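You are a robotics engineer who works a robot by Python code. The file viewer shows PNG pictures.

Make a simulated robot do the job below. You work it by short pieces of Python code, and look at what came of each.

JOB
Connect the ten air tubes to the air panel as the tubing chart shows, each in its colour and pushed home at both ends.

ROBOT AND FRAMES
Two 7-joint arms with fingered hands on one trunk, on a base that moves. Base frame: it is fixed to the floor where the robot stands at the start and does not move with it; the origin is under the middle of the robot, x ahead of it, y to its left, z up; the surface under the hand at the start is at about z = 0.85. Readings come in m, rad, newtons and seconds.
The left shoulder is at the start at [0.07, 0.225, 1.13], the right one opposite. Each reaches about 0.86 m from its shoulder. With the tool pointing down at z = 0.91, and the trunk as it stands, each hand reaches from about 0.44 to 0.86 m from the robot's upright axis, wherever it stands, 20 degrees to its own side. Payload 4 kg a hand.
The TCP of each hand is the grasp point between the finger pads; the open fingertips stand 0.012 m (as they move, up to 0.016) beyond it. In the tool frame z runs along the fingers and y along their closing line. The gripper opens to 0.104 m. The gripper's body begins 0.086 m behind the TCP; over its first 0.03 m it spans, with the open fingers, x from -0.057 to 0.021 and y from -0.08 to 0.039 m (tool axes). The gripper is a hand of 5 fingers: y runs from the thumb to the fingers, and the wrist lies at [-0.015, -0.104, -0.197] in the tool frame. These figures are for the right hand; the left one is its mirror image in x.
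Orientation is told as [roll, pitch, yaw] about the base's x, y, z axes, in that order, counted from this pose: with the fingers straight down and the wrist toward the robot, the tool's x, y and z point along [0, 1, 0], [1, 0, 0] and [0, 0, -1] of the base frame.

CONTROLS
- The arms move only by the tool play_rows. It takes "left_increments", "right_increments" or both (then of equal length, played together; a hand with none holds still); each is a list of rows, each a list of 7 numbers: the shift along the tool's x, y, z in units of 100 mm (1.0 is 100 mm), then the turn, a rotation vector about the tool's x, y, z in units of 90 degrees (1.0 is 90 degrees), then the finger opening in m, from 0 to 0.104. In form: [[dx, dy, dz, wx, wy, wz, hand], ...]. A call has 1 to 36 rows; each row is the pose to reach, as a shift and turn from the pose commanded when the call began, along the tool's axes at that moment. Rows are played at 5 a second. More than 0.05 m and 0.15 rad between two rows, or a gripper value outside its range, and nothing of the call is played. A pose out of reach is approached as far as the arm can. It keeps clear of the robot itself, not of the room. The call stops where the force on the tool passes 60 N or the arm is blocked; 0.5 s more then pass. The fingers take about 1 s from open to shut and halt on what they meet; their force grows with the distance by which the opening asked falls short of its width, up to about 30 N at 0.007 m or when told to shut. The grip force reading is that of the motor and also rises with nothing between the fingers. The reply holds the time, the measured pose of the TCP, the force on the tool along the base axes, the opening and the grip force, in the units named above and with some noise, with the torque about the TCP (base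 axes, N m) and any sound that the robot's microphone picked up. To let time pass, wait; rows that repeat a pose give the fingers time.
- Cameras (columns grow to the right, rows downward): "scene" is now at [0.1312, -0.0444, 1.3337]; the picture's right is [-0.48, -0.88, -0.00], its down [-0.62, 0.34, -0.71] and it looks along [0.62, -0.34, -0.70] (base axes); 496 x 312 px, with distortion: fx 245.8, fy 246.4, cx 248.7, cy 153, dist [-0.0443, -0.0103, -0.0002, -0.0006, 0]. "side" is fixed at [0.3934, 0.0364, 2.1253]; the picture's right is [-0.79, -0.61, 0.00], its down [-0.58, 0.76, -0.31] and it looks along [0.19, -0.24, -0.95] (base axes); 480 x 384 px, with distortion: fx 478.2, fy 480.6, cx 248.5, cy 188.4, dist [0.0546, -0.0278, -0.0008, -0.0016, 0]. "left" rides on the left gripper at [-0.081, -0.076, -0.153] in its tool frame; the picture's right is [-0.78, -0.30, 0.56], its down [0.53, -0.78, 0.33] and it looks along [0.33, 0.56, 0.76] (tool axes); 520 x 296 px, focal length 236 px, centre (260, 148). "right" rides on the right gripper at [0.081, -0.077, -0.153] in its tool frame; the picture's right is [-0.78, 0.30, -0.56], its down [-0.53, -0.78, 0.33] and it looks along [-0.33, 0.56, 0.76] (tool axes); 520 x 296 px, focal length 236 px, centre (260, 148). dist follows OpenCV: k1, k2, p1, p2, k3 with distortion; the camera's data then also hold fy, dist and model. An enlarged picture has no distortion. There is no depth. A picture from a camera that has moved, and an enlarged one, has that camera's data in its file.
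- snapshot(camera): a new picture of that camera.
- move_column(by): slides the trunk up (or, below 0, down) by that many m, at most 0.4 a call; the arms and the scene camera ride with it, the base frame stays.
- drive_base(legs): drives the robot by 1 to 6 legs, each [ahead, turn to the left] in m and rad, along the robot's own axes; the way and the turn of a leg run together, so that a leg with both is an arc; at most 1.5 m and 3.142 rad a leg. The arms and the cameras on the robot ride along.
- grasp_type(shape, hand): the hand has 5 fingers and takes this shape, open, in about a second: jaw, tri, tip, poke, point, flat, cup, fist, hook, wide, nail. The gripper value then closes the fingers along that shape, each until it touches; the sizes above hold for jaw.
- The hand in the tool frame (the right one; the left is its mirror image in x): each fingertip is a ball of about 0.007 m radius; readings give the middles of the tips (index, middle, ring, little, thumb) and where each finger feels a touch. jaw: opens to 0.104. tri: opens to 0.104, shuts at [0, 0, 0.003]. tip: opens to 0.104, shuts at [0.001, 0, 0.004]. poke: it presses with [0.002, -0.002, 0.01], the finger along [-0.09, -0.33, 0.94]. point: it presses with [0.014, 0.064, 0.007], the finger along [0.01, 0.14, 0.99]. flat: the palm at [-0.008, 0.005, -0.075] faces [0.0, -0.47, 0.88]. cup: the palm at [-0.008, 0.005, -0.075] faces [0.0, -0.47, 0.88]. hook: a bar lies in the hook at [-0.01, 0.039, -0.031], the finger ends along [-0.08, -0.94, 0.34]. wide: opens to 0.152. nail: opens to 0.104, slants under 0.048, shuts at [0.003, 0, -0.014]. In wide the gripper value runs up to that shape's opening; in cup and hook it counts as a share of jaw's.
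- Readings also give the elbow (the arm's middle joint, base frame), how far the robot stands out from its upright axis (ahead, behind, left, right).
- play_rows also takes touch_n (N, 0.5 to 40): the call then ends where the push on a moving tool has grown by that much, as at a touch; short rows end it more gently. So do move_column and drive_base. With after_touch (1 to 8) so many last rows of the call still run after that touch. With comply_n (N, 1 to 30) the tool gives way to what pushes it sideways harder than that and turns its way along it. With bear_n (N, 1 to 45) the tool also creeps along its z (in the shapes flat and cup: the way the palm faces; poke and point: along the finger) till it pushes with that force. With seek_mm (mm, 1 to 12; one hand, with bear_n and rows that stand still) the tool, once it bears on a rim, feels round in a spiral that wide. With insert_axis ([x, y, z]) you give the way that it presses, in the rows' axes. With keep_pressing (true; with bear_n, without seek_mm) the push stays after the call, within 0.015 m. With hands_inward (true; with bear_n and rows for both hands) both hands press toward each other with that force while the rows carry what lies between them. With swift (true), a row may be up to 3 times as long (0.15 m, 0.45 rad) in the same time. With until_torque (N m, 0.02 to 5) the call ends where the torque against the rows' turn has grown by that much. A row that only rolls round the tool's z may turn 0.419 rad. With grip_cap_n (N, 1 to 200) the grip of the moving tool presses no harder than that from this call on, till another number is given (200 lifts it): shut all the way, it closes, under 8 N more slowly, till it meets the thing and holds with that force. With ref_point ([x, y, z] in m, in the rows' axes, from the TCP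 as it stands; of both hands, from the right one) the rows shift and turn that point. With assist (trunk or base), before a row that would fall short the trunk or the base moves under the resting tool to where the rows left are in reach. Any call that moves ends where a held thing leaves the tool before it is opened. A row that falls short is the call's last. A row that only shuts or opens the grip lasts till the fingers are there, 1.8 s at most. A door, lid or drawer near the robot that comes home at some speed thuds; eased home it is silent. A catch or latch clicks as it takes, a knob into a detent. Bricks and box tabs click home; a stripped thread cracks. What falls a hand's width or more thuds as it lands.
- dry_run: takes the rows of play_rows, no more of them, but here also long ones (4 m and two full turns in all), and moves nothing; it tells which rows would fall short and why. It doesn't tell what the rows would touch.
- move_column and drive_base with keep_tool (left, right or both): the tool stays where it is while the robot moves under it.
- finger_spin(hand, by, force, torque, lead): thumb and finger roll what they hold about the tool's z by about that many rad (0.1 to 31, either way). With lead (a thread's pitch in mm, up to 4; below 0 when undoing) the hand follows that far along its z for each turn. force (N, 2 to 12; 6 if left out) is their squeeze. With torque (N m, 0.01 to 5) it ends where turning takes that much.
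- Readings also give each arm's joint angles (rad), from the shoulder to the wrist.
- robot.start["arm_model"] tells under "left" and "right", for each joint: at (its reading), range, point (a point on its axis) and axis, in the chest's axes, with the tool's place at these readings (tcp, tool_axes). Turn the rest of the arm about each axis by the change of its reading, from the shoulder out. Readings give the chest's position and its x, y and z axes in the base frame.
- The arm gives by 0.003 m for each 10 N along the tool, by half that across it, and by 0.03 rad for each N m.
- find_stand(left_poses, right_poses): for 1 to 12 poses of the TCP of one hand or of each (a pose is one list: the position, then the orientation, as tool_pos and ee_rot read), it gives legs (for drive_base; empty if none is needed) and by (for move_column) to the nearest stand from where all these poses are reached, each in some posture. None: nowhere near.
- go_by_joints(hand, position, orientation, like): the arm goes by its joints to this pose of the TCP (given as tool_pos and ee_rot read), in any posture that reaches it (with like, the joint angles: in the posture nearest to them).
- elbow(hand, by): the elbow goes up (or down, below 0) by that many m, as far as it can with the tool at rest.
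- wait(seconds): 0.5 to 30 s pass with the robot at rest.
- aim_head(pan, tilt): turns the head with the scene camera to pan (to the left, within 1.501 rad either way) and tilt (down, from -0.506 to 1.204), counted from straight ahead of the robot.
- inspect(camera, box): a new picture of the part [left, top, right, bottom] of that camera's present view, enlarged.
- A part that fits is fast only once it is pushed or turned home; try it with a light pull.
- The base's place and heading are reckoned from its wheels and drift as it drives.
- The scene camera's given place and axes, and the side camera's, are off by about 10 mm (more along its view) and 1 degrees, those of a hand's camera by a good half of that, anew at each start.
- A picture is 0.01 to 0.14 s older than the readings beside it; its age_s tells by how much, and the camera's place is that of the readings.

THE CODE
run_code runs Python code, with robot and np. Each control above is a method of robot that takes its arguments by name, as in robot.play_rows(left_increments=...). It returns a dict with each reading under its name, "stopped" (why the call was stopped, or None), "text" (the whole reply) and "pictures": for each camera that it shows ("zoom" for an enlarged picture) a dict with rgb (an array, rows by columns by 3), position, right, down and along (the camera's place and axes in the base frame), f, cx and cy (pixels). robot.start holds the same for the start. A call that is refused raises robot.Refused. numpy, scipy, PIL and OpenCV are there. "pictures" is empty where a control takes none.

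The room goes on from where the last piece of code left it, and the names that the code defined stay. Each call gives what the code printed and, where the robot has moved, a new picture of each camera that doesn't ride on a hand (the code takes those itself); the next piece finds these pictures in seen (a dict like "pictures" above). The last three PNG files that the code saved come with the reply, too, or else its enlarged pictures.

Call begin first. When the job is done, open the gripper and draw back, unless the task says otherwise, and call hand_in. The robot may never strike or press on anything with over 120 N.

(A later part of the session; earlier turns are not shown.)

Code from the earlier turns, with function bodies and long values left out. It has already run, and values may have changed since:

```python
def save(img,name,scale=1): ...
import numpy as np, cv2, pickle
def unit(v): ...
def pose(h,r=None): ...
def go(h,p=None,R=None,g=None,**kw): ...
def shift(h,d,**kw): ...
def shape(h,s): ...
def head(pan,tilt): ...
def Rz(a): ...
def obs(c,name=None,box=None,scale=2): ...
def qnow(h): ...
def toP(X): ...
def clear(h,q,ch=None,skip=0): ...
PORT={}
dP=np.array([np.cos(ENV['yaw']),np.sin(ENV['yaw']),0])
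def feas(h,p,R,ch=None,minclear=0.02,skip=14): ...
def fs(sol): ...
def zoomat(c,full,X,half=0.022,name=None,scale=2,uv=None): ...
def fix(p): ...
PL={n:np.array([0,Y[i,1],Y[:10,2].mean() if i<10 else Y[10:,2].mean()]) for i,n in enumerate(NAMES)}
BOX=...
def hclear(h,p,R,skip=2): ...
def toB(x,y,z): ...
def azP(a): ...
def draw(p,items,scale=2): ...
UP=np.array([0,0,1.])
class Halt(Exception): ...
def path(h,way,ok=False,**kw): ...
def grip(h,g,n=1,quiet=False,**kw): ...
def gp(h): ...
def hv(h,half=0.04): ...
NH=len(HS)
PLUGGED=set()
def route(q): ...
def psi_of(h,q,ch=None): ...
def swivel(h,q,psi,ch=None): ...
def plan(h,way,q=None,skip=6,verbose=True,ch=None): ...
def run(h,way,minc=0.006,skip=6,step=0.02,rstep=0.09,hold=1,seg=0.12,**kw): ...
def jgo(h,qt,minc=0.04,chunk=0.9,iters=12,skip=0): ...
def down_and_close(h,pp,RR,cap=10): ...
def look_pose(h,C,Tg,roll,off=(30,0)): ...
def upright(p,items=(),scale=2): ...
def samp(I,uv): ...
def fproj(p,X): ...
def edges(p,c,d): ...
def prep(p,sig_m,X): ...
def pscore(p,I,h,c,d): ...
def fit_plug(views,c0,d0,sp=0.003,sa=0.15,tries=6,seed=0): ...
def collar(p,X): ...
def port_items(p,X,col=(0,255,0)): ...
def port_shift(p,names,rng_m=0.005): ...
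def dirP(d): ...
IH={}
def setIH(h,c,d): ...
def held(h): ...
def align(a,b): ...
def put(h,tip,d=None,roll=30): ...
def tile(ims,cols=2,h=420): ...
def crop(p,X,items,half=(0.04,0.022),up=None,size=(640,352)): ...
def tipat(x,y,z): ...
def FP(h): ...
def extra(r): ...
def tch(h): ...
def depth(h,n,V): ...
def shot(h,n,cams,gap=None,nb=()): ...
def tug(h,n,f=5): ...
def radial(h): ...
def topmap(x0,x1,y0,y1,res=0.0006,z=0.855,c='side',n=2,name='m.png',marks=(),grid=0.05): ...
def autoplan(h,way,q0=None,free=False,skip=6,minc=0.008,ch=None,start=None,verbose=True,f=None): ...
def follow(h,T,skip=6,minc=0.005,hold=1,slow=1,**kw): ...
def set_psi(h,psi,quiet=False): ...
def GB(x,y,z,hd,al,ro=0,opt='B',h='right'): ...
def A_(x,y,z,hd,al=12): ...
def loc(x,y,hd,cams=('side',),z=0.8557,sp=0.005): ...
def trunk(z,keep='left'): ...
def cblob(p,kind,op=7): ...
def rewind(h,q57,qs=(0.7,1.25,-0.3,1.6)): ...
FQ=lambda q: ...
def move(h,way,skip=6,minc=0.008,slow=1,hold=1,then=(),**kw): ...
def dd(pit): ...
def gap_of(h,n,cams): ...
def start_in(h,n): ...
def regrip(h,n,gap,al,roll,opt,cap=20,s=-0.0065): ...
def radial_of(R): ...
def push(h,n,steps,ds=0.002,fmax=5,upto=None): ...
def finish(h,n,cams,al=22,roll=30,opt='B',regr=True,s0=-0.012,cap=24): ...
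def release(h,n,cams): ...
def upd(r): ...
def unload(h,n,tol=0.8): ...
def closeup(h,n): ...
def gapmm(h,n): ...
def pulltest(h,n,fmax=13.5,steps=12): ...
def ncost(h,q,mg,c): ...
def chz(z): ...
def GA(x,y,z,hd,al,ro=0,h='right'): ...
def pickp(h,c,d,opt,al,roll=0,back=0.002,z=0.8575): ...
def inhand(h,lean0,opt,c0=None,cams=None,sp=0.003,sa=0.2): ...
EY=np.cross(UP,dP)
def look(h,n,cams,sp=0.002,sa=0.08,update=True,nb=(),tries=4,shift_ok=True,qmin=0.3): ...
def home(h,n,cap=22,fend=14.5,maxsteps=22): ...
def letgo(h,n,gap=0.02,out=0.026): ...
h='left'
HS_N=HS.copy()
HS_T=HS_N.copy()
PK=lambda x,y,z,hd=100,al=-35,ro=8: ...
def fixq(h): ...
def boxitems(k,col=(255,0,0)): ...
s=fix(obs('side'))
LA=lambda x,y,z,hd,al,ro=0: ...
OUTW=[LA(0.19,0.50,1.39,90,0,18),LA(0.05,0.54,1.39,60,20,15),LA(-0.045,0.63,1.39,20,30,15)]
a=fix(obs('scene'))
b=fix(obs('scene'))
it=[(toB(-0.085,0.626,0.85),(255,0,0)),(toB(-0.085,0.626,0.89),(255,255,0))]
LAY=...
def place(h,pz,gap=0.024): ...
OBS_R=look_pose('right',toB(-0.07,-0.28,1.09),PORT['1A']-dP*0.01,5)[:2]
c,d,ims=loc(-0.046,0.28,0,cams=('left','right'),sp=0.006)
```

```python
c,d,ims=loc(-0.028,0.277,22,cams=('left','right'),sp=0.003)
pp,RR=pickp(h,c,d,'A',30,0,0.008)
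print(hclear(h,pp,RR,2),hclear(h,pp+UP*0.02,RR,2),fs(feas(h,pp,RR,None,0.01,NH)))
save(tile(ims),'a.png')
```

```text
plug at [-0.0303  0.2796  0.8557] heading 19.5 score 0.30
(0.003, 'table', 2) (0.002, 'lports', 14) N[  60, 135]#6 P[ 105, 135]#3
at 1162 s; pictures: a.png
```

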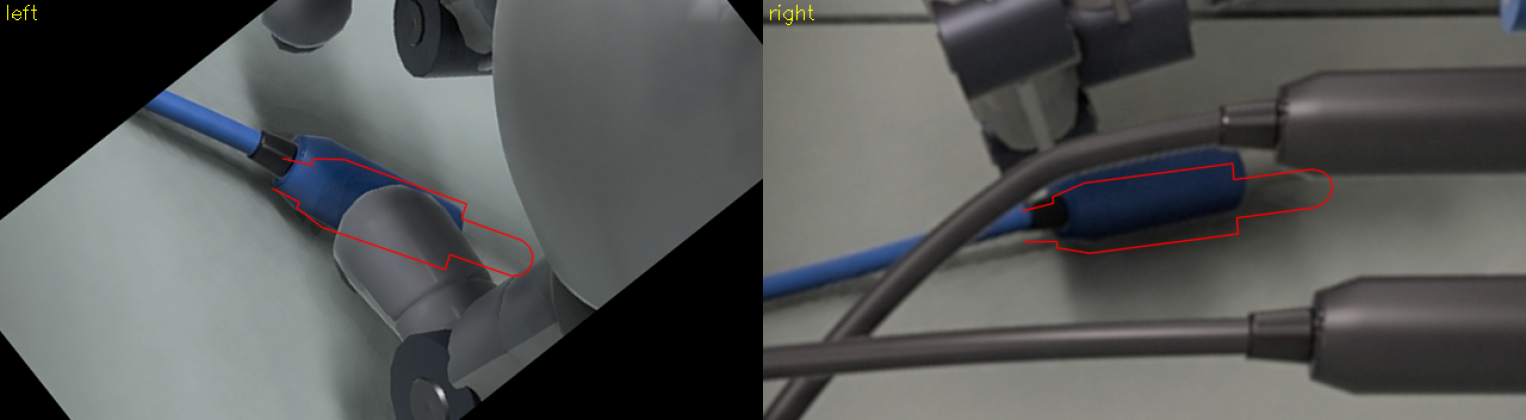

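```python
c=toB(-0.030,0.278,0.8557); d=azP(21)
pp,RR=pickp(h,c,d,'A',32,0,0.008)
run(h,[(pp+UP*0.016-d*0.008,RR)],skip=2,step=0.008,rstep=0.06,minc=0.002,touch_n=4)
c,d,i0=loc(-0.030,0.278,21,cams=('left',),sp=0.002)
pp,RR=pickp(h,c,d,'A',32,0,0.008)
def down2(h,pp,RR,cap=10,pre=0.012):
    go(h,pp+UP*pre,RR,step=0.008,hold=1,quiet=True); go(h,pp+UP*0.006,RR,hold=2,quiet=True)
    r=go(h,pp-UP*0.007,RR,step=0.001,touch_n=2.0,quiet=True); e=pose(h)[0]-pp
    print('   off the wanted place mm (panel)',(np.array([e@dP,e@EY,e[2]])*1000).round(1)); i0=draw(hv(h,0.03),[],1)
    if e[2]>0.0045: save(i0,'a.png'); raise Halt('touched too high')
    ax=[float(x) for x in pose(h)[1].T@(-UP)]
    grip(h,0.0,n=10,grip_cap_n=6,bear_n=3,insert_axis=ax,quiet=True)
    grip(h,0.0,n=5,grip_cap_n=cap,quiet=True); i1=draw(hv(h,0.03),[],1)
    shift(h,UP*0.012,step=0.004,hold=3); i2=draw(hv(h,0.03),[],1)
    return [i0,i2]
ims=down2(h,pp,RR)
IH[h]=(np.array([0.002,-0.001,-0.008]),unit([0.86,0,0.51]))
save(tile(i0+ims),'a.png')
```

```text
t=1164.3 left p=[0.5478 0.192  0.8641] e=[ 0.56  -0.001 -1.131] F=[ 0.5 -1.1 -1. ] gap=0.0253 gf=0.1
   q [ 0.752  0.862 -1.379  1.709  0.365 -0.506  0.009] psi 95 (0.011, 'lports', 14)
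   plug at [-0.0269  0.2802  0.8557] heading 14.5 score 0.34
t=1168.2 left p=[0.5589 0.1974 0.8477] e=[ 0.556  0.    -1.252] F=[-0.4 -0.1  1.5] gap=0.0238 gf=0.0
   left_touch: [[-0.0062, 0.0149, -0.0064], -, -, -, [-0.0078, -0.0146, -0.0074]]
   stopped in row 8 (left hand): the force on the tool changed by as much as was asked; the commanded pose now lies on the row's line, as far along as the tool got
   off the wanted place mm (panel) [-0.5 -0.8  0.2]
t=1173.2 left p=[0.5591 0.1977 0.859 ] e=[ 0.558  0.001 -1.252] F=[-0.4 -0.2 -0.6] gap=0.0061 gf=4.9
   left_touch: [[-0.0035, 0.0042, -0.0135], -, -, -, [-0.0015, -0.0071, -0.0124]]
at 1173 s; pictures: scene, side, a.png
```

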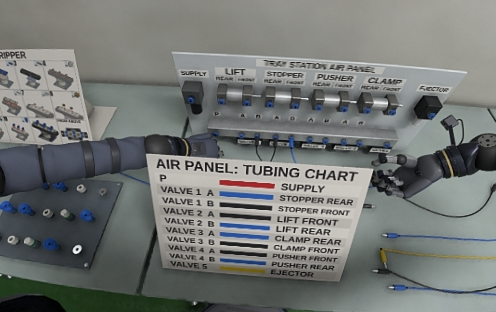

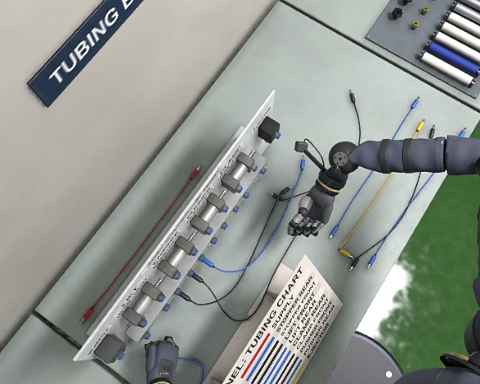

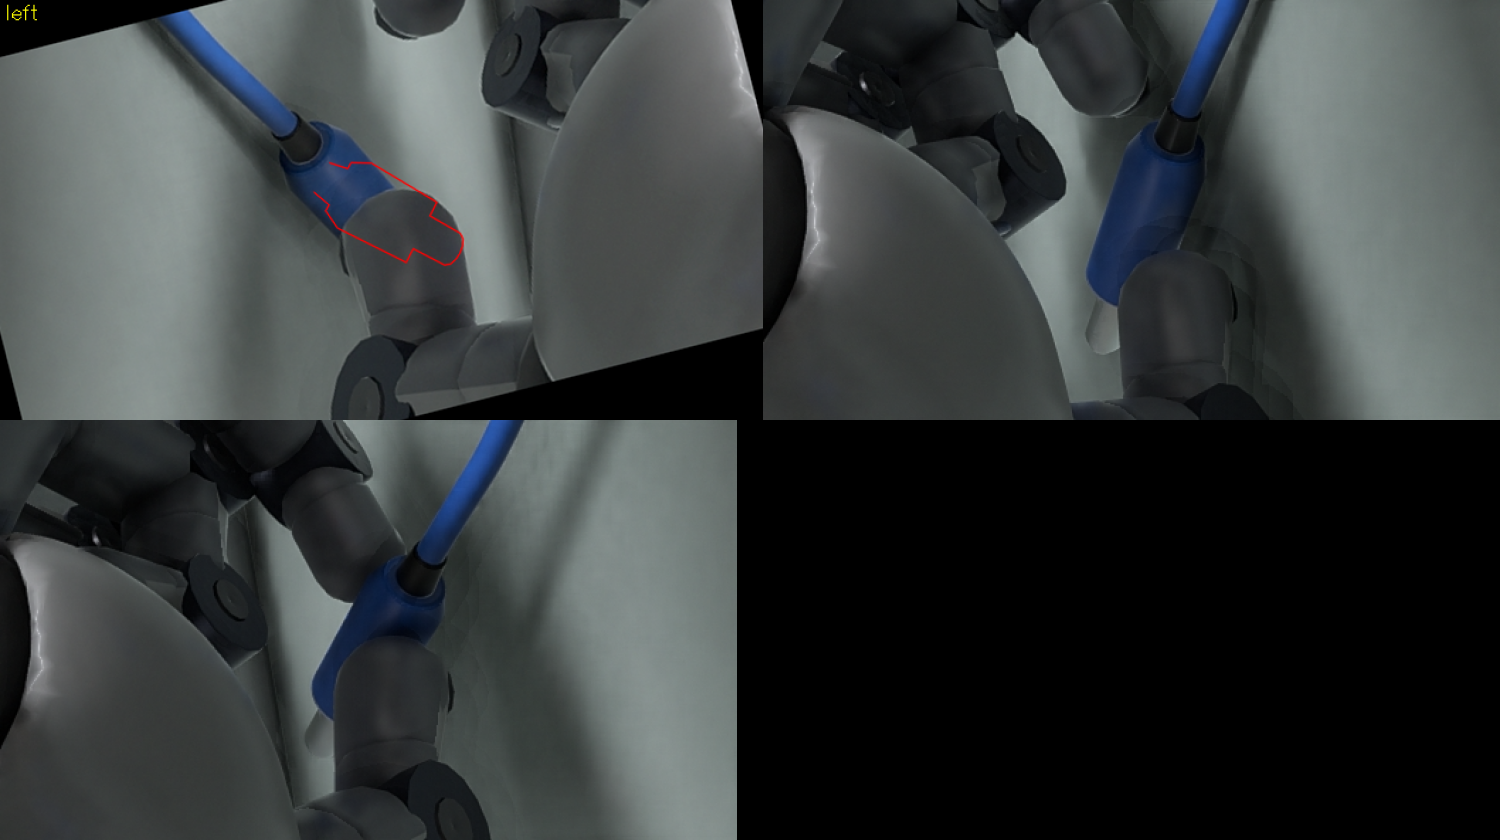

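```python
n='1A'
p,R=pose(h)
W=[(p-dP*0.018+UP*0.01,R),put(h,PORT[n]-dP*0.026+EY*0.05-UP*0.02,dP,10),put(h,PORT[n]-dP*0.016+EY*0.008,dP,18),put(h,PORT[n]-dP*0.010,dP,18)]
move(h,W,skip=2,slow=2,minc=0.002,then=[put(h,PORT[n]+dP*0.016,dP,18)])
cams=['left','right']
ims,tip,V=look(h,n,cams,sp=0.003,sa=0.15,nb=('P',),tries=6,qmin=0.2)
save(tile(ims),'a.png')
```

```text
plan 9 rows cost 8.2 min margin 0.30 min arm clear 0.023 psi [87, 90, 90, 90, 97, 97, 97, 97, 97] 
     q0 [ 0.89  0.87 -1.54  1.63  0.57 -0.34 -0.18] q1 [ 0.87  0.76 -1.37  1.54  1.85 -0.27 -1.45]
t=1177.7 left p=[0.5558 0.0887 0.9234] e=[ 0.536 -0.315 -1.498] F=[ 0.3 -0.4  0.2] gap=0.006 gf=4.5
   left_touch: [[-0.0029, 0.0035, -0.0124], -, -, -, [-0.003, -0.0077, -0.0129]]
   q [ 0.78  0.79 -1.29  1.63  1.61 -0.28 -1.25] psi 100 (0.013, 'rib', 22)
   left shift mm [ 2.  -1.5] q 0.33
   right shift mm [-0.4  1.4] q 0.50
   tip-port mm [-10.6   1.4   0.2] yaw,pitch [3.8 1.1] score [0.581, 0.581, 0.581]
   in hand [ 0.0001 -0.0004 -0.0086] [ 0.8768 -0.0535  0.478 ] lean 28.6
at 1178 s; pictures: scene, side, a.png
```

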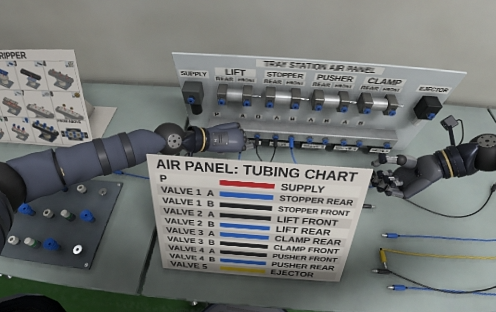

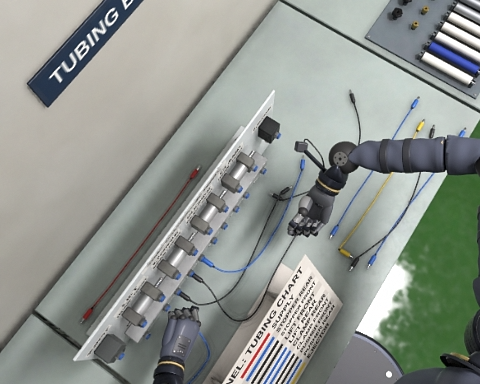

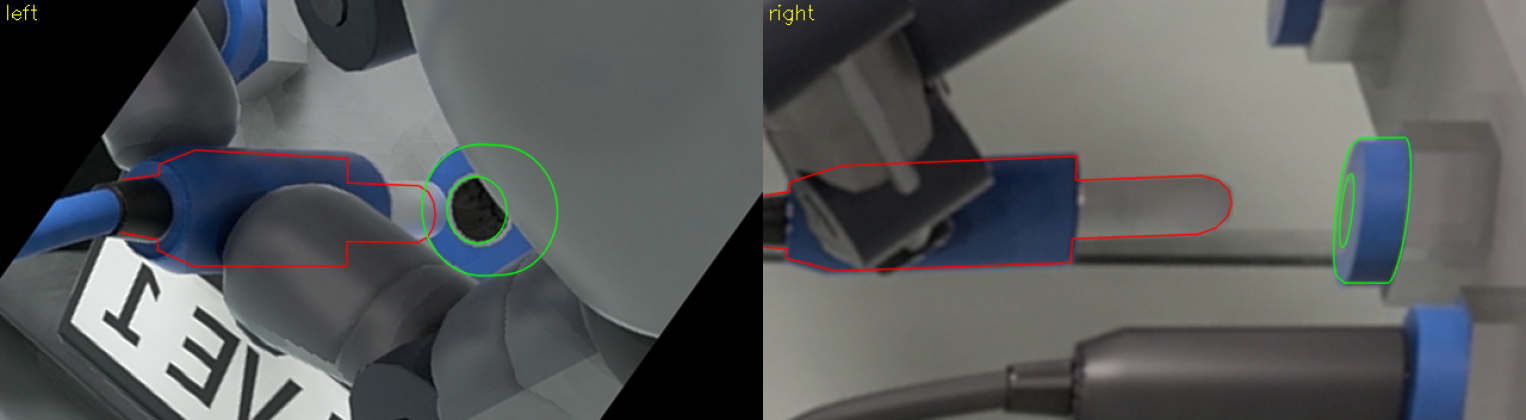

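```python
def insert(h,n,cams,roll,nb=(),side=None,qmin=0.15,release=True):
    side=side or cams[1:2]
    go(h,*put(h,PORT[n]-dP*0.005,dP,roll),step=0.004,rstep=0.05,hold=3,quiet=True)
    ims,tip,V=look(h,n,cams,sp=0.0015,sa=0.05,nb=nb,qmin=qmin)
    if np.hypot(tip[1],tip[2])>0.003: save(tile(ims),'a.png'); raise Halt('far off')
    go(h,*put(h,PORT[n]-dP*0.002,dP,roll),step=0.004,rstep=0.05,hold=3,quiet=True)
    s=start_in(h,n); c,d=held(h); x=(toP(c+d*0.029)[0]-PL[n])[0]
    if x<0.006: save(tile(ims+shot(h,n,cams)),'a.png'); raise Halt('stuck at the mouth')
    g,i1=gap_of(h,n,side); print('   stem showing %.1f'%(g*1000))
    if g>0.011: save(tile(ims+shot(h,n,cams)),'a.png'); raise Halt('not in')
    s=home(h,n) or s
    if s and release: letgo(h,n)
    save(tile(ims+i1+shot(h,n,side)),'a.png'); print('   SNAP' if s else '   NO SNAP',sorted(PLUGGED)); return s
insert(h,n,cams,18,nb=('P',))
```

```text
left shift mm [ 1.7 -0.2] q 0.32
   right shift mm [-0.6  1.2] q 0.48
   tip-port mm [-5.6  0.3  0. ] yaw,pitch [-0.7  0.3] score [0.596, 0.596, 0.595]
   in hand [-0.0002 -0.0021 -0.0092] [ 0.8807 -0.0412  0.472 ] lean 28.2
   push (mm:N) 0.1:-0.2 | 2.2:-0.0 | 3.8:0.9 | 5.8:2.0  F [-2.  -0.5  0.1] gf 4.9 gap 0.0063
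   push (mm:N) 7.0:3.4 | 8.2:2.6 | 9.8:4.4 | 11.0:5.1 | 12.3:6.6  F [-6.6 -0.4  0.3] gf 12.7 gap 0.0054
   stem showing 4.8
   ** 1195.4 heard: snap
   home (mm:N) 14.8:7.9 | 15.2:10.4 | 14.7:12.8 | 15.1:13.5 | 20.7:10.4* | 20.8:14.3* | 19.9:16.1*  F [-16.1   1.4   1.8] gf 21.7 gap 0.0053
   unloaded [-0.9  0.2  0.1]
Traceback (most recent call last):
  File "code153", line 14, in <module>
    insert(h,n,cams,18,nb=('P',))
    ~~~~~~^^^^^^^^^^^^^^^^^^^^^^^
  File "code153", line 12, in insert
    if s and release: letgo(h,n)
                      ~~~~~^^^^^
  File "code131", line 12, in letgo
    p,R=pose(h); run(h,[(p+radial_of(R)*out-dP*0.003,R)],skip=2,step=0.008,minc=0.0)
                 ~~~^^^^^^^^^^^^^^^^^^^^^^^^^^^^^^^^^^^^^^^^^^^^^^^^^^^^^^^^^^^^^^^^
Halt: model: err 0.0000 clearance (-0.001, 'uports', 15) q [ 0.82  0.77 -1.2   1.55  1.83 -0.45 -1.45]
at 1203 s; pictures: scene, side, 1655_zoom.png, 1657_zoom.png, 1670_zoom.png
```

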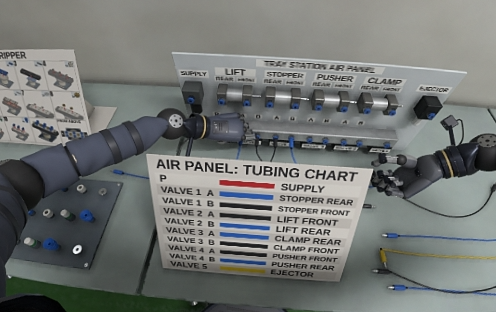

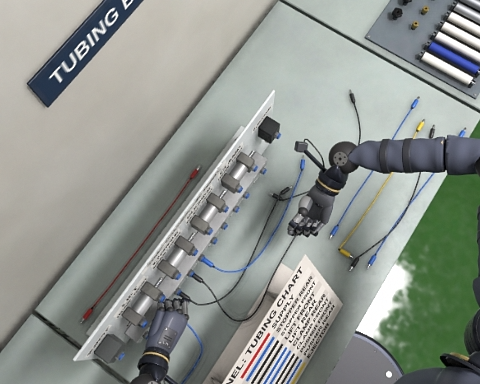

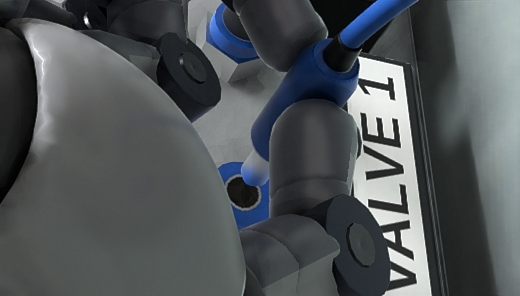

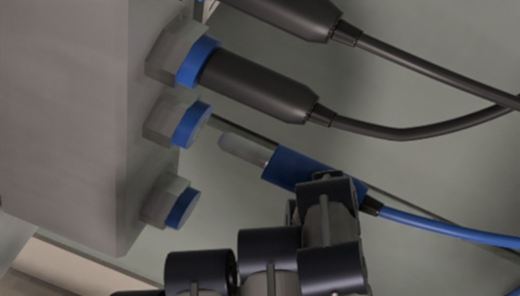

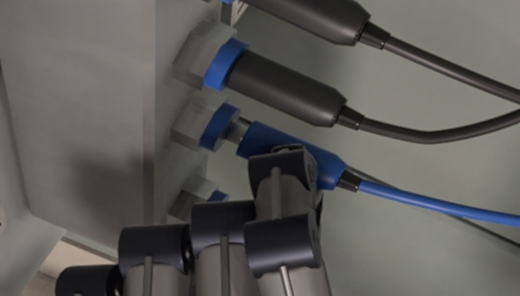

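```python
def backout(h,out=0.024):
    p,R=pose(h); run(h,[(p+radial_of(R)*out*0.5-dP*0.005,R),(p+radial_of(R)*out-dP*0.014,R)],skip=2,step=0.008,minc=0.0)
def letgo(h,n,gap=0.02,out=0.024):
    unload(h,n,tol=1.5); grip(h,gap,n=5,quiet=True); PLUGGED.add(n); backout(h,out)
backout(h)
i1=shot(h,n,['right'])
move(h,[LA(-0.055,0.23,0.985,0,22,18),LA(-0.05,0.36,1.04,10,10,15),LA(-0.02,0.44,1.12,60,0,10),LA(0.08,0.44,1.15,100,-28,4)],skip=2,minc=0.003)
save(tile(i1+[fix(obs('right'))['rgb'],fix(obs('left'))['rgb']]),'a.png')
```

```text
t=1204.3 left p=[0.5695 0.0951 0.9456] e=[ 0.506 -0.315 -1.544] F=[ 0.   0.4 -0.1] gap=0.0198 gf=0.0
   q [ 0.805  0.785 -1.216  1.593  1.785 -0.421 -1.41 ] psi 103 (0.011, 'uports', 15)
   plan 25 rows cost 2.3 min margin 0.52 min arm clear 0.036 psi [97, 82, 82, 82, 82, 82, 82, 82, 82, 82, 82, 82, 82] 
     q0 [ 0.89  0.8  -1.34  1.59  1.88 -0.36 -1.45] q1 [ 1.69  1.16 -1.81  1.5   1.56 -0.6   0.77]
t=1212.4 left p=[0.6545 0.3603 1.1354] e=[-0.493 -0.072  0.24 ] F=[ 0.1 -0.5 -0.4] gap=0.0198 gf=0.1
   q [ 1.74  1.15 -1.9   1.5   1.58 -0.55  0.77] psi 80 (0.084, 'plate', 3)
at 1212 s; pictures: scene, side, a.png
```

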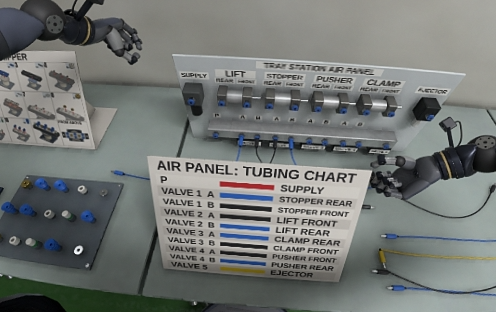

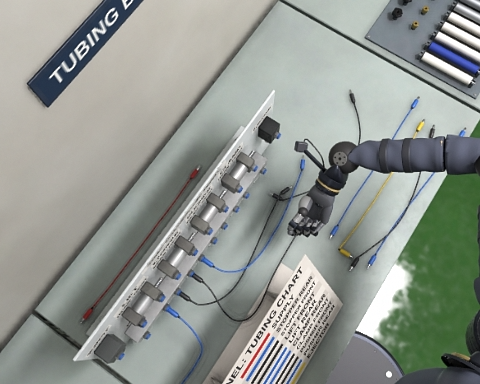

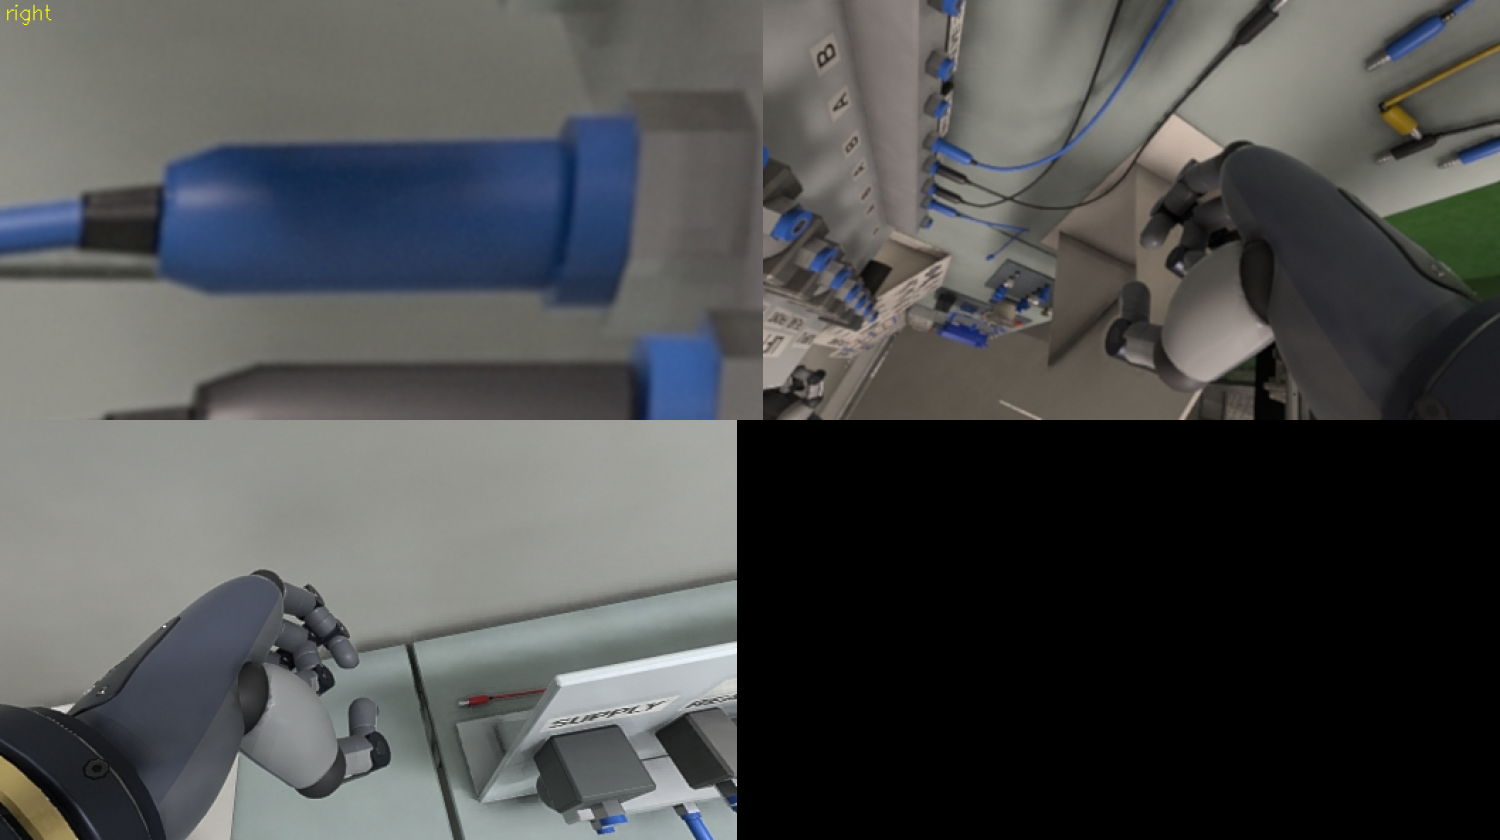

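```python
shape(h,'tip'); grip(h,0.02,n=5,quiet=True); HS=HS_T
trunk(1.12,'both'); fixq('left'); fixq('right')
print(clear('right',qnow('right'))[:2],qnow('right'))
l=fix(obs('left'))
c,d,i1=loc(0.178,0.300,90,cams=('side',)); Y=toP(c)[0]
res_=[]
for hd in (80,90,100):
    for al in (-28,-34,-40):
      for ro in (-15,-10,-5,0):
        p,R=GA(Y[0],Y[1]+0.002,0.8615,hd,al,ro,'left'); hc=hclear(h,p,R,2)
        if hc[0]<0.004: continue
        S=[s for s in feas(h,p,R,None,0.01,NH) if 30<=s[0]<=135 and FQ(s[1]) and s[1][5]<0.2]
        if S:
            b=max(S,key=lambda s:min(s[3][0],0.03)*10+min(s[2],0.4)); res_.append((hd,al,ro,hc,int(b[0]),b[1].round(2),b[3]))
for r_ in res_: print(r_)
z=fix(zoomat('left',l,toB(0.13,0.3,0.88),0.07))
save(tile([draw(z,boxitems('gusset')+boxitems('gusset2',(0,255,0))+boxitems('foot',(0,0,255)),1)],h=700),'a.png')
```

```text
trunk 1.1229 None (0.083, 'plate', 1) (0.052, 'uports', 22)
[(0.052, 'uports', 22), (0.059, 'ej', 22)] [ 1.672  1.293 -1.655  1.787  2.482 -1.251  1.934]
   plug at [0.1783 0.3    0.8557] heading 89.6 score 0.80
(80, -28, -5, (0.008, 'gusset2', 3), 75, array([ 1.5 ,  0.43, -1.82,  0.49,  2.36, -0.87, -0.14]), (0.034, 'chart', 36))
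(80, -28, 0, (0.007, 'gusset2', 3), 75, array([ 1.5 ,  0.52, -1.83,  0.67,  2.35, -0.72, -0.13]), (0.049, 'plate', 24))
(80, -34, -5, (0.01, 'gusset2', 3), 75, array([ 1.46,  0.4 , -1.81,  0.36,  2.51, -0.93, -0.23]), (0.024, 'chart', 36))
(80, -34, 0, (0.01, 'gusset2', 3), 90, array([ 1.39,  0.51, -1.53,  0.58,  2.22, -0.82, -0.17]), (0.053, 'chart', 36))
(80, -40, 0, (0.011, 'foot', 3), 90, array([ 1.37,  0.47, -1.52,  0.45,  2.39, -0.89, -0.28]), (0.042, 'chart', 36))
(90, -28, -10, (0.004, 'gusset2', 3), 75, array([ 1.52,  0.46, -1.83,  0.59,  2.18, -0.83,  0.2 ]), (0.034, 'plate', 25))
(90, -34, -10, (0.006, 'gusset2', 3), 75, array([ 1.5 ,  0.48, -1.83,  0.57,  2.32, -0.82,  0.13]), (0.046, 'chart', 36))
(90, -34, -5, (0.005, 'gusset2', 3), 75, array([ 1.5 ,  0.55, -1.83,  0.73,  2.28, -0.68,  0.15]), (0.05, 'plate', 24))
(90, -34, 0, (0.005, 'gusset2', 3), 75, array([ 1.5 ,  0.61, -1.84,  0.85,  2.25, -0.55,  0.16]), (0.051, 'plate', 24))
(90, -40, -10, (0.007, 'gusset2', 3), 75, array([ 1.47,  0.49, -1.82,  0.54,  2.46, -0.82,  0.06]), (0.048, 'chart', 36))
(90, -40, -5, (0.007, 'gusset2', 3), 75, array([ 1.47,  0.56, -1.82,  0.69,  2.46, -0.68,  0.04]), (0.065, 'plate', 24))
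(90, -40, 0, (0.007, 'gusset2', 3), 90, array([ 1.35,  0.63, -1.51,  0.8 ,  2.13, -0.63,  0.12]), (0.066, 'plate', 24))
(100, -40, -15, (0.004, 'gusset2', 3), 75, array([ 1.5 ,  0.54, -1.83,  0.69,  2.26, -0.73,  0.43]), (0.052, 'plate', 24))
at 1220 s; pictures: scene, side, a.png
```

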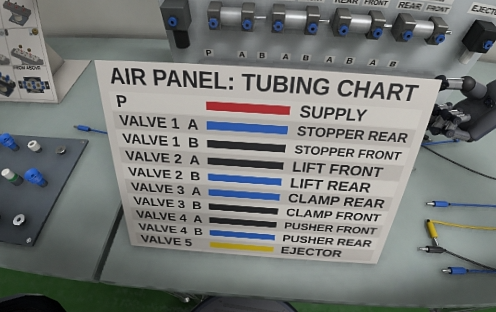

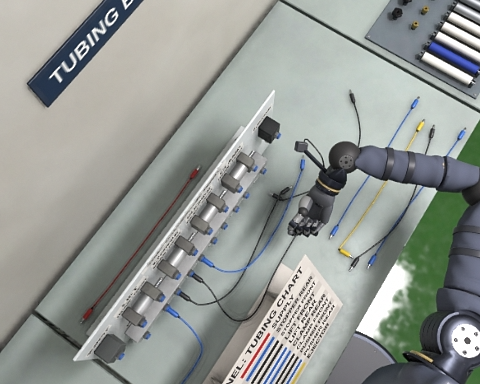

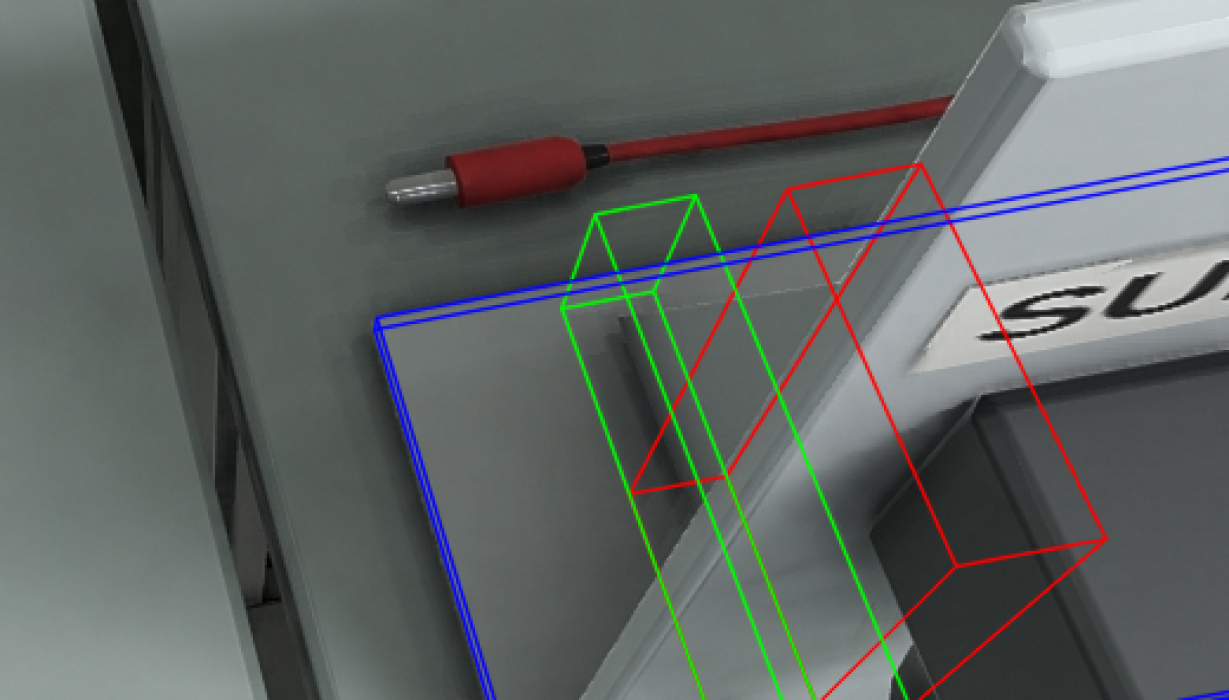

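```python
pp,RR=PK(0.1785,0.302,0.8585,88,-36,-2)
move(h,[PK(0.16,0.42,1.0,95,-30,0),PK(0.19,0.35,0.91,88,-36,-2),(pp+UP*0.016,RR)],skip=2,slow=1.5,minc=0.003,then=[(pp+UP*0.003,RR)])
r=go(h,pp-UP*0.006,RR,step=0.001,touch_n=2.0)
print(toP(pose(h)[0]+pose(h)[1]@gp(h)))
i0=draw(hv(h,0.035),[],1)
assert toP(pose(h)[0]+pose(h)[1]@gp(h))[0][2]<0.864
ax=[float(x) for x in pose(h)[1].T@(-UP)]
grip(h,0.0,n=10,grip_cap_n=4,bear_n=2,insert_axis=ax)
i1=draw(hv(h,0.035),[],1)
p,R=pose(h); ax=[float(x) for x in R.T@(-UP)]
Rn=Rz(8)@R
print(plan(h,[(p+dP*0.04+EY*0.022,R),(p+dP*0.046+EY*0.04,R)],skip=2))
r=path(h,[(p+dP*0.038+EY*0.018,R),(p+dP*0.043+EY*0.04,R)],step=0.004,hold=2,bear_n=2,insert_axis=ax,ok=True)
i2=draw(hv(h,0.035),[],1)
grip(h,0.024,n=4,quiet=True); shift(h,UP*0.03+EY*0.02-dP*0.005,step=0.01,hold=2,quiet=True)
save(tile([i0,i2,fix(obs('left'))['rgb'],zoomat('side',s,toB(0.21,0.31,0.85),0.06)['rgb']]),'a.png')
```

```text
plan 15 rows cost 0.7 min margin 0.30 min arm clear 0.059 psi [92, 90, 82, 82, 82, 82, 82, 82, 82, 82, 82, 82, 82, 82, 82] 
     q0 [ 2.09  1.06 -1.79  1.36  1.76 -1.    0.69] q1 [ 1.43  0.58 -1.68  0.74  2.22 -0.67  0.08]
t=1223.2 left p=[0.7598 0.2373 0.8785] e=[-0.628  0.035  0.032] F=[0.1 0.2 0.3] gap=0.0186 gf=0.0
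   q [ 1.44  0.6  -1.63  0.76  2.15 -0.71  0.13] psi 85 (0.007, 'gusset2', 3)
t=1227.3 left p=[0.7617 0.2373 0.8636] e=[-0.628  0.035  0.032] F=[0.1 0.3 1.3] gap=0.0185 gf=0.1
   left_touch: [[0.0053, 0.0177, 0.0112], -, -, -, -]
   stopped in row 18 (left hand): the force on the tool changed by as much as was asked; the commanded pose now lies on the row's line, as far along as the tool got
[[0.1801 0.3021 0.8611]]
t=1230.5 left p=[0.7616 0.2375 0.8634] e=[-0.628  0.035  0.032] F=[-0.2 -0.5  2.6] gap=0.0049 gf=4.7
   left_touch: [[0.0004, 0.0048, 0.0042], -, -, -, [0.0021, -0.0057, 0.0055]]
  err 0.0159 (0.018, 'table', 3) [ 1.38  0.43 -1.48  0.38  2.2  -0.83 -0.12] psi 93
  err 0.0279 (-0.0, 'chart', 36) [ 1.38  0.31 -1.39  0.08  2.22 -0.95 -0.29] psi -82
(-0.0, 0.027894255005289418, array([ 1.3846,  0.3122, -1.385 ,  0.0849,  2.223 , -0.9539, -0.2921]))
t=1232.5 left p=[0.7872 0.2526 0.8631] e=[-0.629  0.035  0.032] F=[-0.7 -0.2  3.2] gap=0.0048 gf=3.9
   left_touch: [[0.0, 0.0057, 0.0063], -, -, -, [0.0013, -0.0067, 0.0056]]
   left hand out of reach, approached as far as the arm can: row 9 (row 9: the arm is stretched; short by 0.003 m and 0.0 rad)
at 1236 s; pictures: scene, side, a.png
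```

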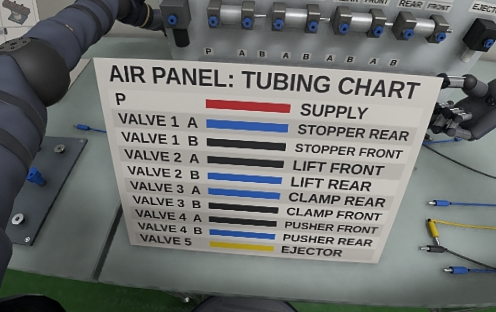

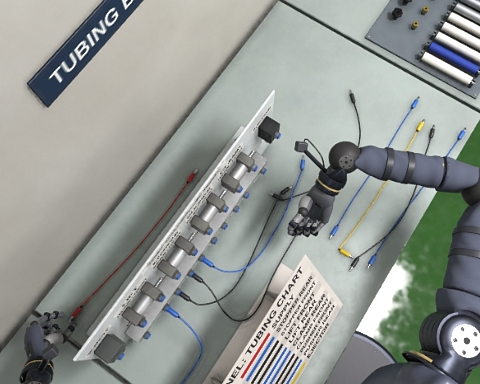

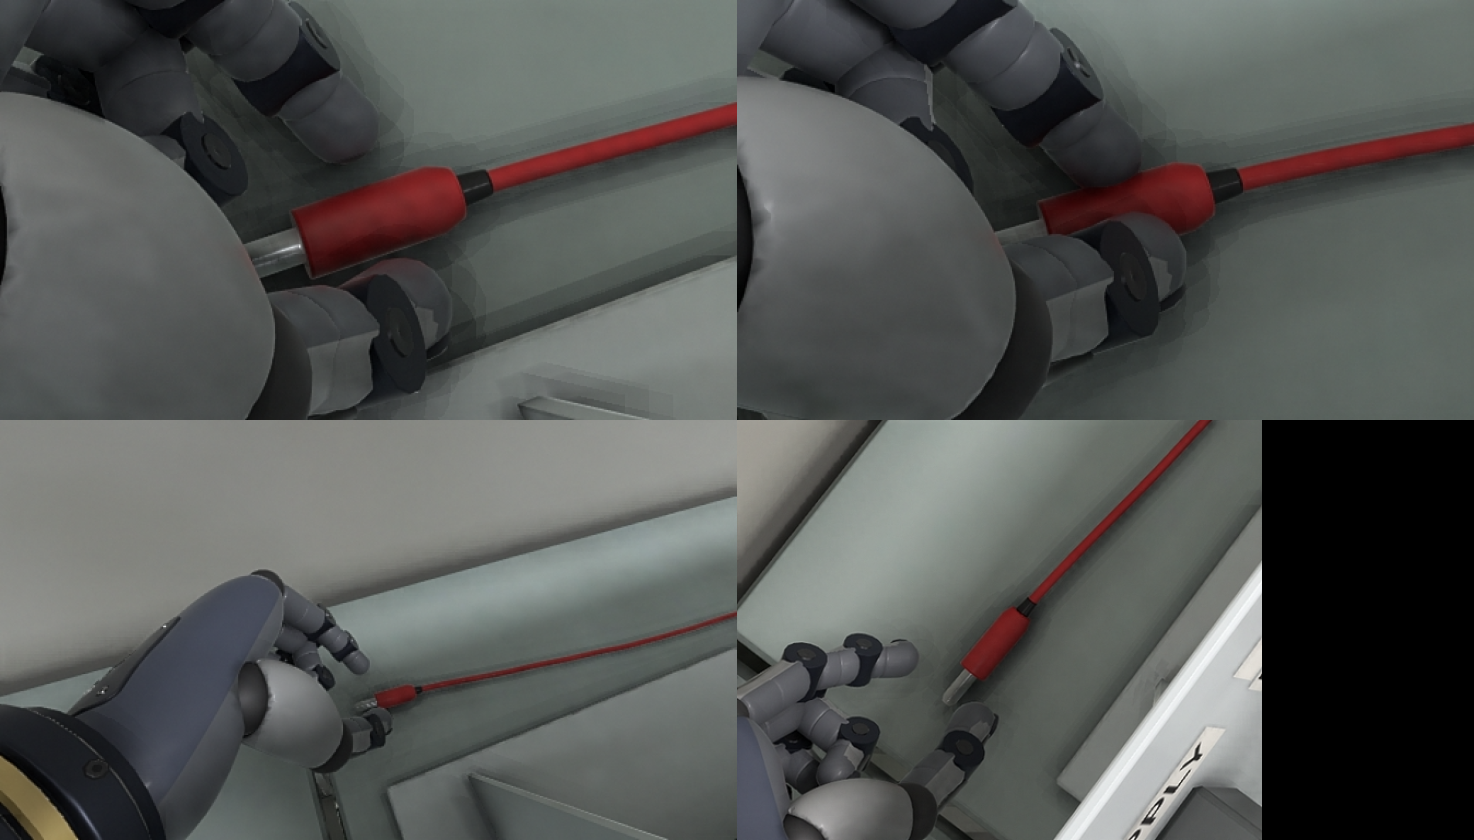

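```python
move(h,[PK(0.17,0.43,0.95,100,-30,4)],skip=0,slow=1.5)
shape(h,'nail'); grip(h,0.021,n=5,quiet=True); HS=HS_N
BOX['gusset']=([0.055,0.284,0.85],[0.105,0.292,1.0]); BOX['gusset2']=([0.055,0.284,0.85],[0.145,0.292,0.875]); BOX['gusset3']=([0.055,0.284,0.85],[0.135,0.292,0.93]); BOX['gusset4']=([0.055,0.284,0.85],[0.085,0.292,1.1])
c,d,i1=loc(0.207,0.314,85,cams=('side',)); c2,d2,i2=loc(0.207,0.314,85,cams=('left',)); Y=toP(c)[0]
res_=[]
for hd in (85,90,95):
    for al in (-22,-26,-30):
      for ro in (0,3):
        p,R=GA(Y[0],Y[1]-0.003,0.8578,hd,al,ro,'left'); hc=hclear(h,p,R,3)
        S=[s for s in feas(h,p,R,None,0.01,NH) if 30<=s[0]<=135 and FQ(s[1]) and s[1][5]<0.2]
        if S:
            b=max(S,key=lambda s:min(s[3][0],0.03)*10+min(s[2],0.4)); res_.append((hd,al,ro,hc,hclear(h,p,R,5),int(b[0]),b[1].round(2),b[3]))
for r_ in res_: print(r_)
save(tile(i1+i2),'a.png')
```

```text
plan 5 rows cost 0.9 min margin 0.30 min arm clear 0.039 psi [87, 82, 82, 82, 82] 
     q0 [ 1.45  0.45 -1.58  0.37  2.28 -0.89 -0.11] q1 [ 1.64  0.89 -1.75  1.04  1.88 -0.64  0.44]
t=1237.2 left p=[0.7421 0.3641 0.9532] e=[-0.525 -0.067  0.241] F=[ 0.4 -0.4  0.4] gap=0.0244 gf=0.0
   q [ 1.67  0.88 -1.79  1.03  1.92 -0.63  0.42] psi 81 (0.063, 'plate', 22)
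   plug at [0.2046 0.3126 0.8557] heading 86.4 score 0.77
   plug at [0.2077 0.311  0.8557] heading 86.9 score 0.70
(85, -22, 0, (0.005, 'table', 3), (0.01, 'gusset', 22), 75, array([ 1.47,  0.4 , -1.82,  0.48,  2.21, -0.71, -0.05]), (0.024, 'chart', 36))
(85, -22, 3, (0.003, 'gusset', 22), (0.003, 'gusset', 22), 75, array([ 1.48,  0.45, -1.83,  0.59,  2.17, -0.62, -0.01]), (0.028, 'plate', 24))
(85, -26, 0, (0.005, 'table', 3), (0.009, 'table', 12), 75, array([ 1.45,  0.38, -1.81,  0.42,  2.34, -0.73, -0.13]), (0.02, 'chart', 36))
(85, -26, 3, (0.003, 'table', 3), (0.009, 'gusset', 22), 75, array([ 1.46,  0.44, -1.82,  0.54,  2.32, -0.64, -0.11]), (0.036, 'chart', 36))
(85, -30, 0, (0.005, 'table', 3), (0.007, 'table', 12), 75, array([ 1.43,  0.36, -1.81,  0.33,  2.46, -0.78, -0.22]), (0.013, 'chart', 36))
(85, -30, 3, (0.003, 'table', 3), (0.008, 'table', 12), 75, array([ 1.44,  0.43, -1.81,  0.48,  2.45, -0.67, -0.21]), (0.031, 'chart', 36))
(90, -22, 0, (0.005, 'table', 3), (0.011, 'gusset', 22), 75, array([ 1.49,  0.44, -1.83,  0.61,  2.04, -0.64,  0.19]), (0.02, 'plate', 24))
(90, -22, 3, (0.002, 'gusset', 22), (0.002, 'gusset', 22), 90, array([ 1.39,  0.49, -1.54,  0.7 ,  1.71, -0.65,  0.29]), (0.02, 'plate', 24))
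(90, -26, 0, (0.005, 'table', 3), (0.009, 'table', 12), 75, array([ 1.47,  0.45, -1.82,  0.58,  2.17, -0.63,  0.1 ]), (0.03, 'plate', 24))
(90, -26, 3, (0.003, 'table', 3), (0.005, 'gusset', 22), 75, array([ 1.47,  0.49, -1.83,  0.67,  2.13, -0.55,  0.13]), (0.03, 'plate', 24))
(90, -30, 0, (0.005, 'table', 3), (0.007, 'table', 12), 75, array([ 1.46,  0.45, -1.82,  0.55,  2.3 , -0.64,  0.02]), (0.037, 'chart', 36))
(90, -30, 3, (0.003, 'table', 3), (0.008, 'table', 12), 75, array([ 1.46,  0.49, -1.82,  0.63,  2.29, -0.56,  0.02]), (0.04, 'plate', 24))
(95, -22, 0, (0.005, 'table', 3), (0.012, 'gusset', 22), 75, array([ 1.5 ,  0.47, -1.84,  0.7 ,  1.87, -0.6 ,  0.43]), (0.011, 'plate', 24))
(95, -22, 3, (0.003, 'gusset', 22), (0.003, 'gusset', 22), 90, array([ 1.39,  0.52, -1.54,  0.78,  1.53, -0.63,  0.52]), (0.011, 'plate', 24))
(95, -26, 0, (0.005, 'table', 3), (0.009, 'table', 12), 75, array([ 1.49,  0.48, -1.83,  0.69,  1.99, -0.57,  0.36]), (0.021, 'plate', 24))
(95, -26, 3, (0.003, 'table', 3), (0.004, 'gusset', 22), 75, array([ 1.48,  0.52, -1.84,  0.76,  1.92, -0.5 ,  0.41]), (0.021, 'plate', 24))
(95, -30, 0, (0.005, 'table', 3), (0.007, 'table', 12), 75, array([ 1.47,  0.49, -1.83,  0.67,  2.12, -0.55,  0.27]), (0.031, 'plate', 24))
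(95, -30, 3, (0.003, 'table', 3), (0.007, 'gusset', 22), 60, array([ 1.57,  0.49, -2.12,  0.74,  2.45, -0.4 ,  0.15]), (0.03, 'plate', 24))
at 1241 s; pictures: scene, side, a.png
```

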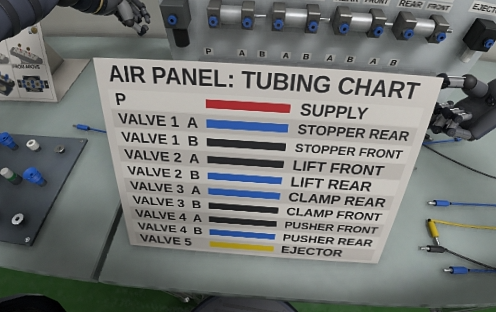

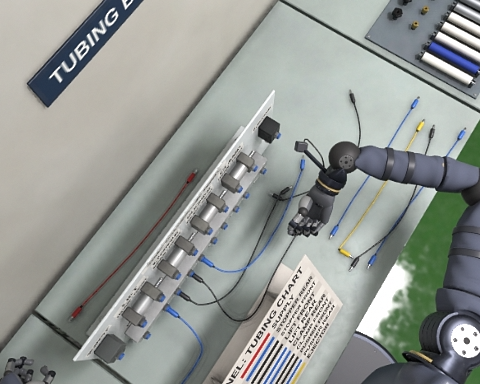

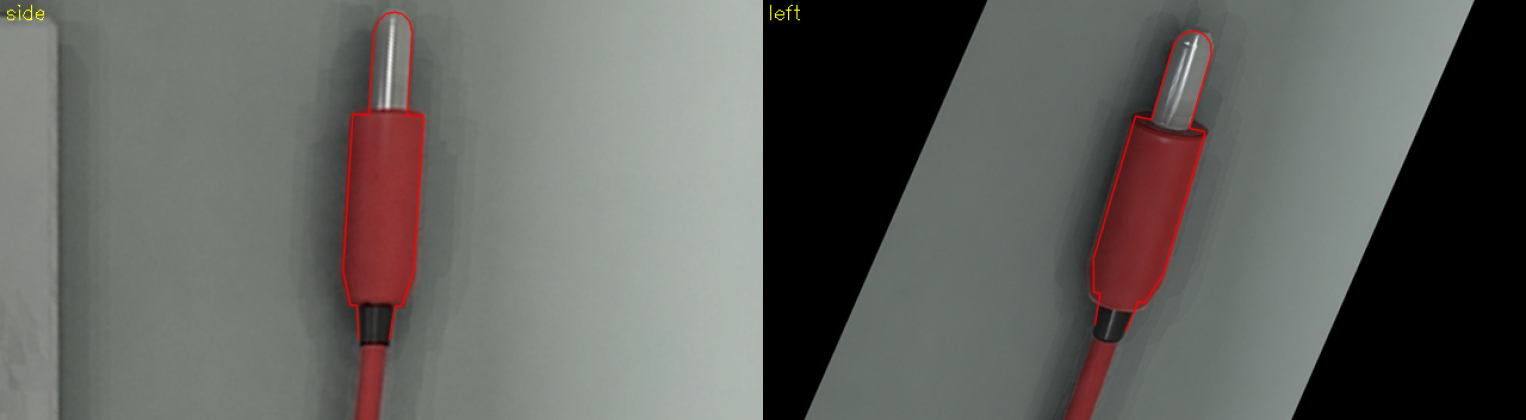

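```python
pp,RR=PK(0.2055,0.3098,0.8578,90,-26,0)
move(h,[(pp+UP*0.05+EY*0.03-dP*0.005,RR),(pp+UP*0.018,RR)],skip=2,slow=1.5,then=[(pp,RR)],minc=0.002)
ims=down2(h,pp,RR,cap=8)
save(tile(ims+[fix(obs('left'))['rgb']]),'a.png')
```

```text
plan 8 rows cost 1.7 min margin 0.30 min arm clear 0.030 psi [80, 82, 82, 82, 82, 82, 82, 82] 
     q0 [ 1.67  0.88 -1.79  1.03  1.93 -0.63  0.42] q1 [ 1.43  0.45 -1.68  0.57  2.03 -0.67  0.13]
t=1242.9 left p=[0.7875 0.2429 0.8623] e=[-0.452 -0.002  0.067] F=[ 0.1 -0.2 -0.4] gap=0.0206 gf=0.0
   q [ 1.46  0.47 -1.66  0.6   1.98 -0.69  0.17] psi 84 (0.019, 'foot', 3)
t=1246.5 left p=[0.7894 0.242  0.8446] e=[-0.457  0.003  0.074] F=[-0.7 -0.1  0.9] gap=0.0227 gf=0.1
   left_touch: [-, -, -, -, [0.0018, -0.0215, -0.0067]]
   stopped in row 9 (left hand): the force on the tool changed by as much as was asked; the commanded pose now lies on the row's line, as far along as the tool got
   off the wanted place mm (panel) [1.3 0.5 0.9]
t=1252.5 left p=[0.7881 0.2416 0.8547] e=[-0.457  0.003  0.074] F=[0.1 0.9 0.3] gap=0.0058 gf=8.4
   left_touch: [[-0.0036, 0.0035, -0.013], -, -, -, [-0.0017, -0.0073, -0.0146]]
at 1253 s; pictures: scene, side, a.png
```

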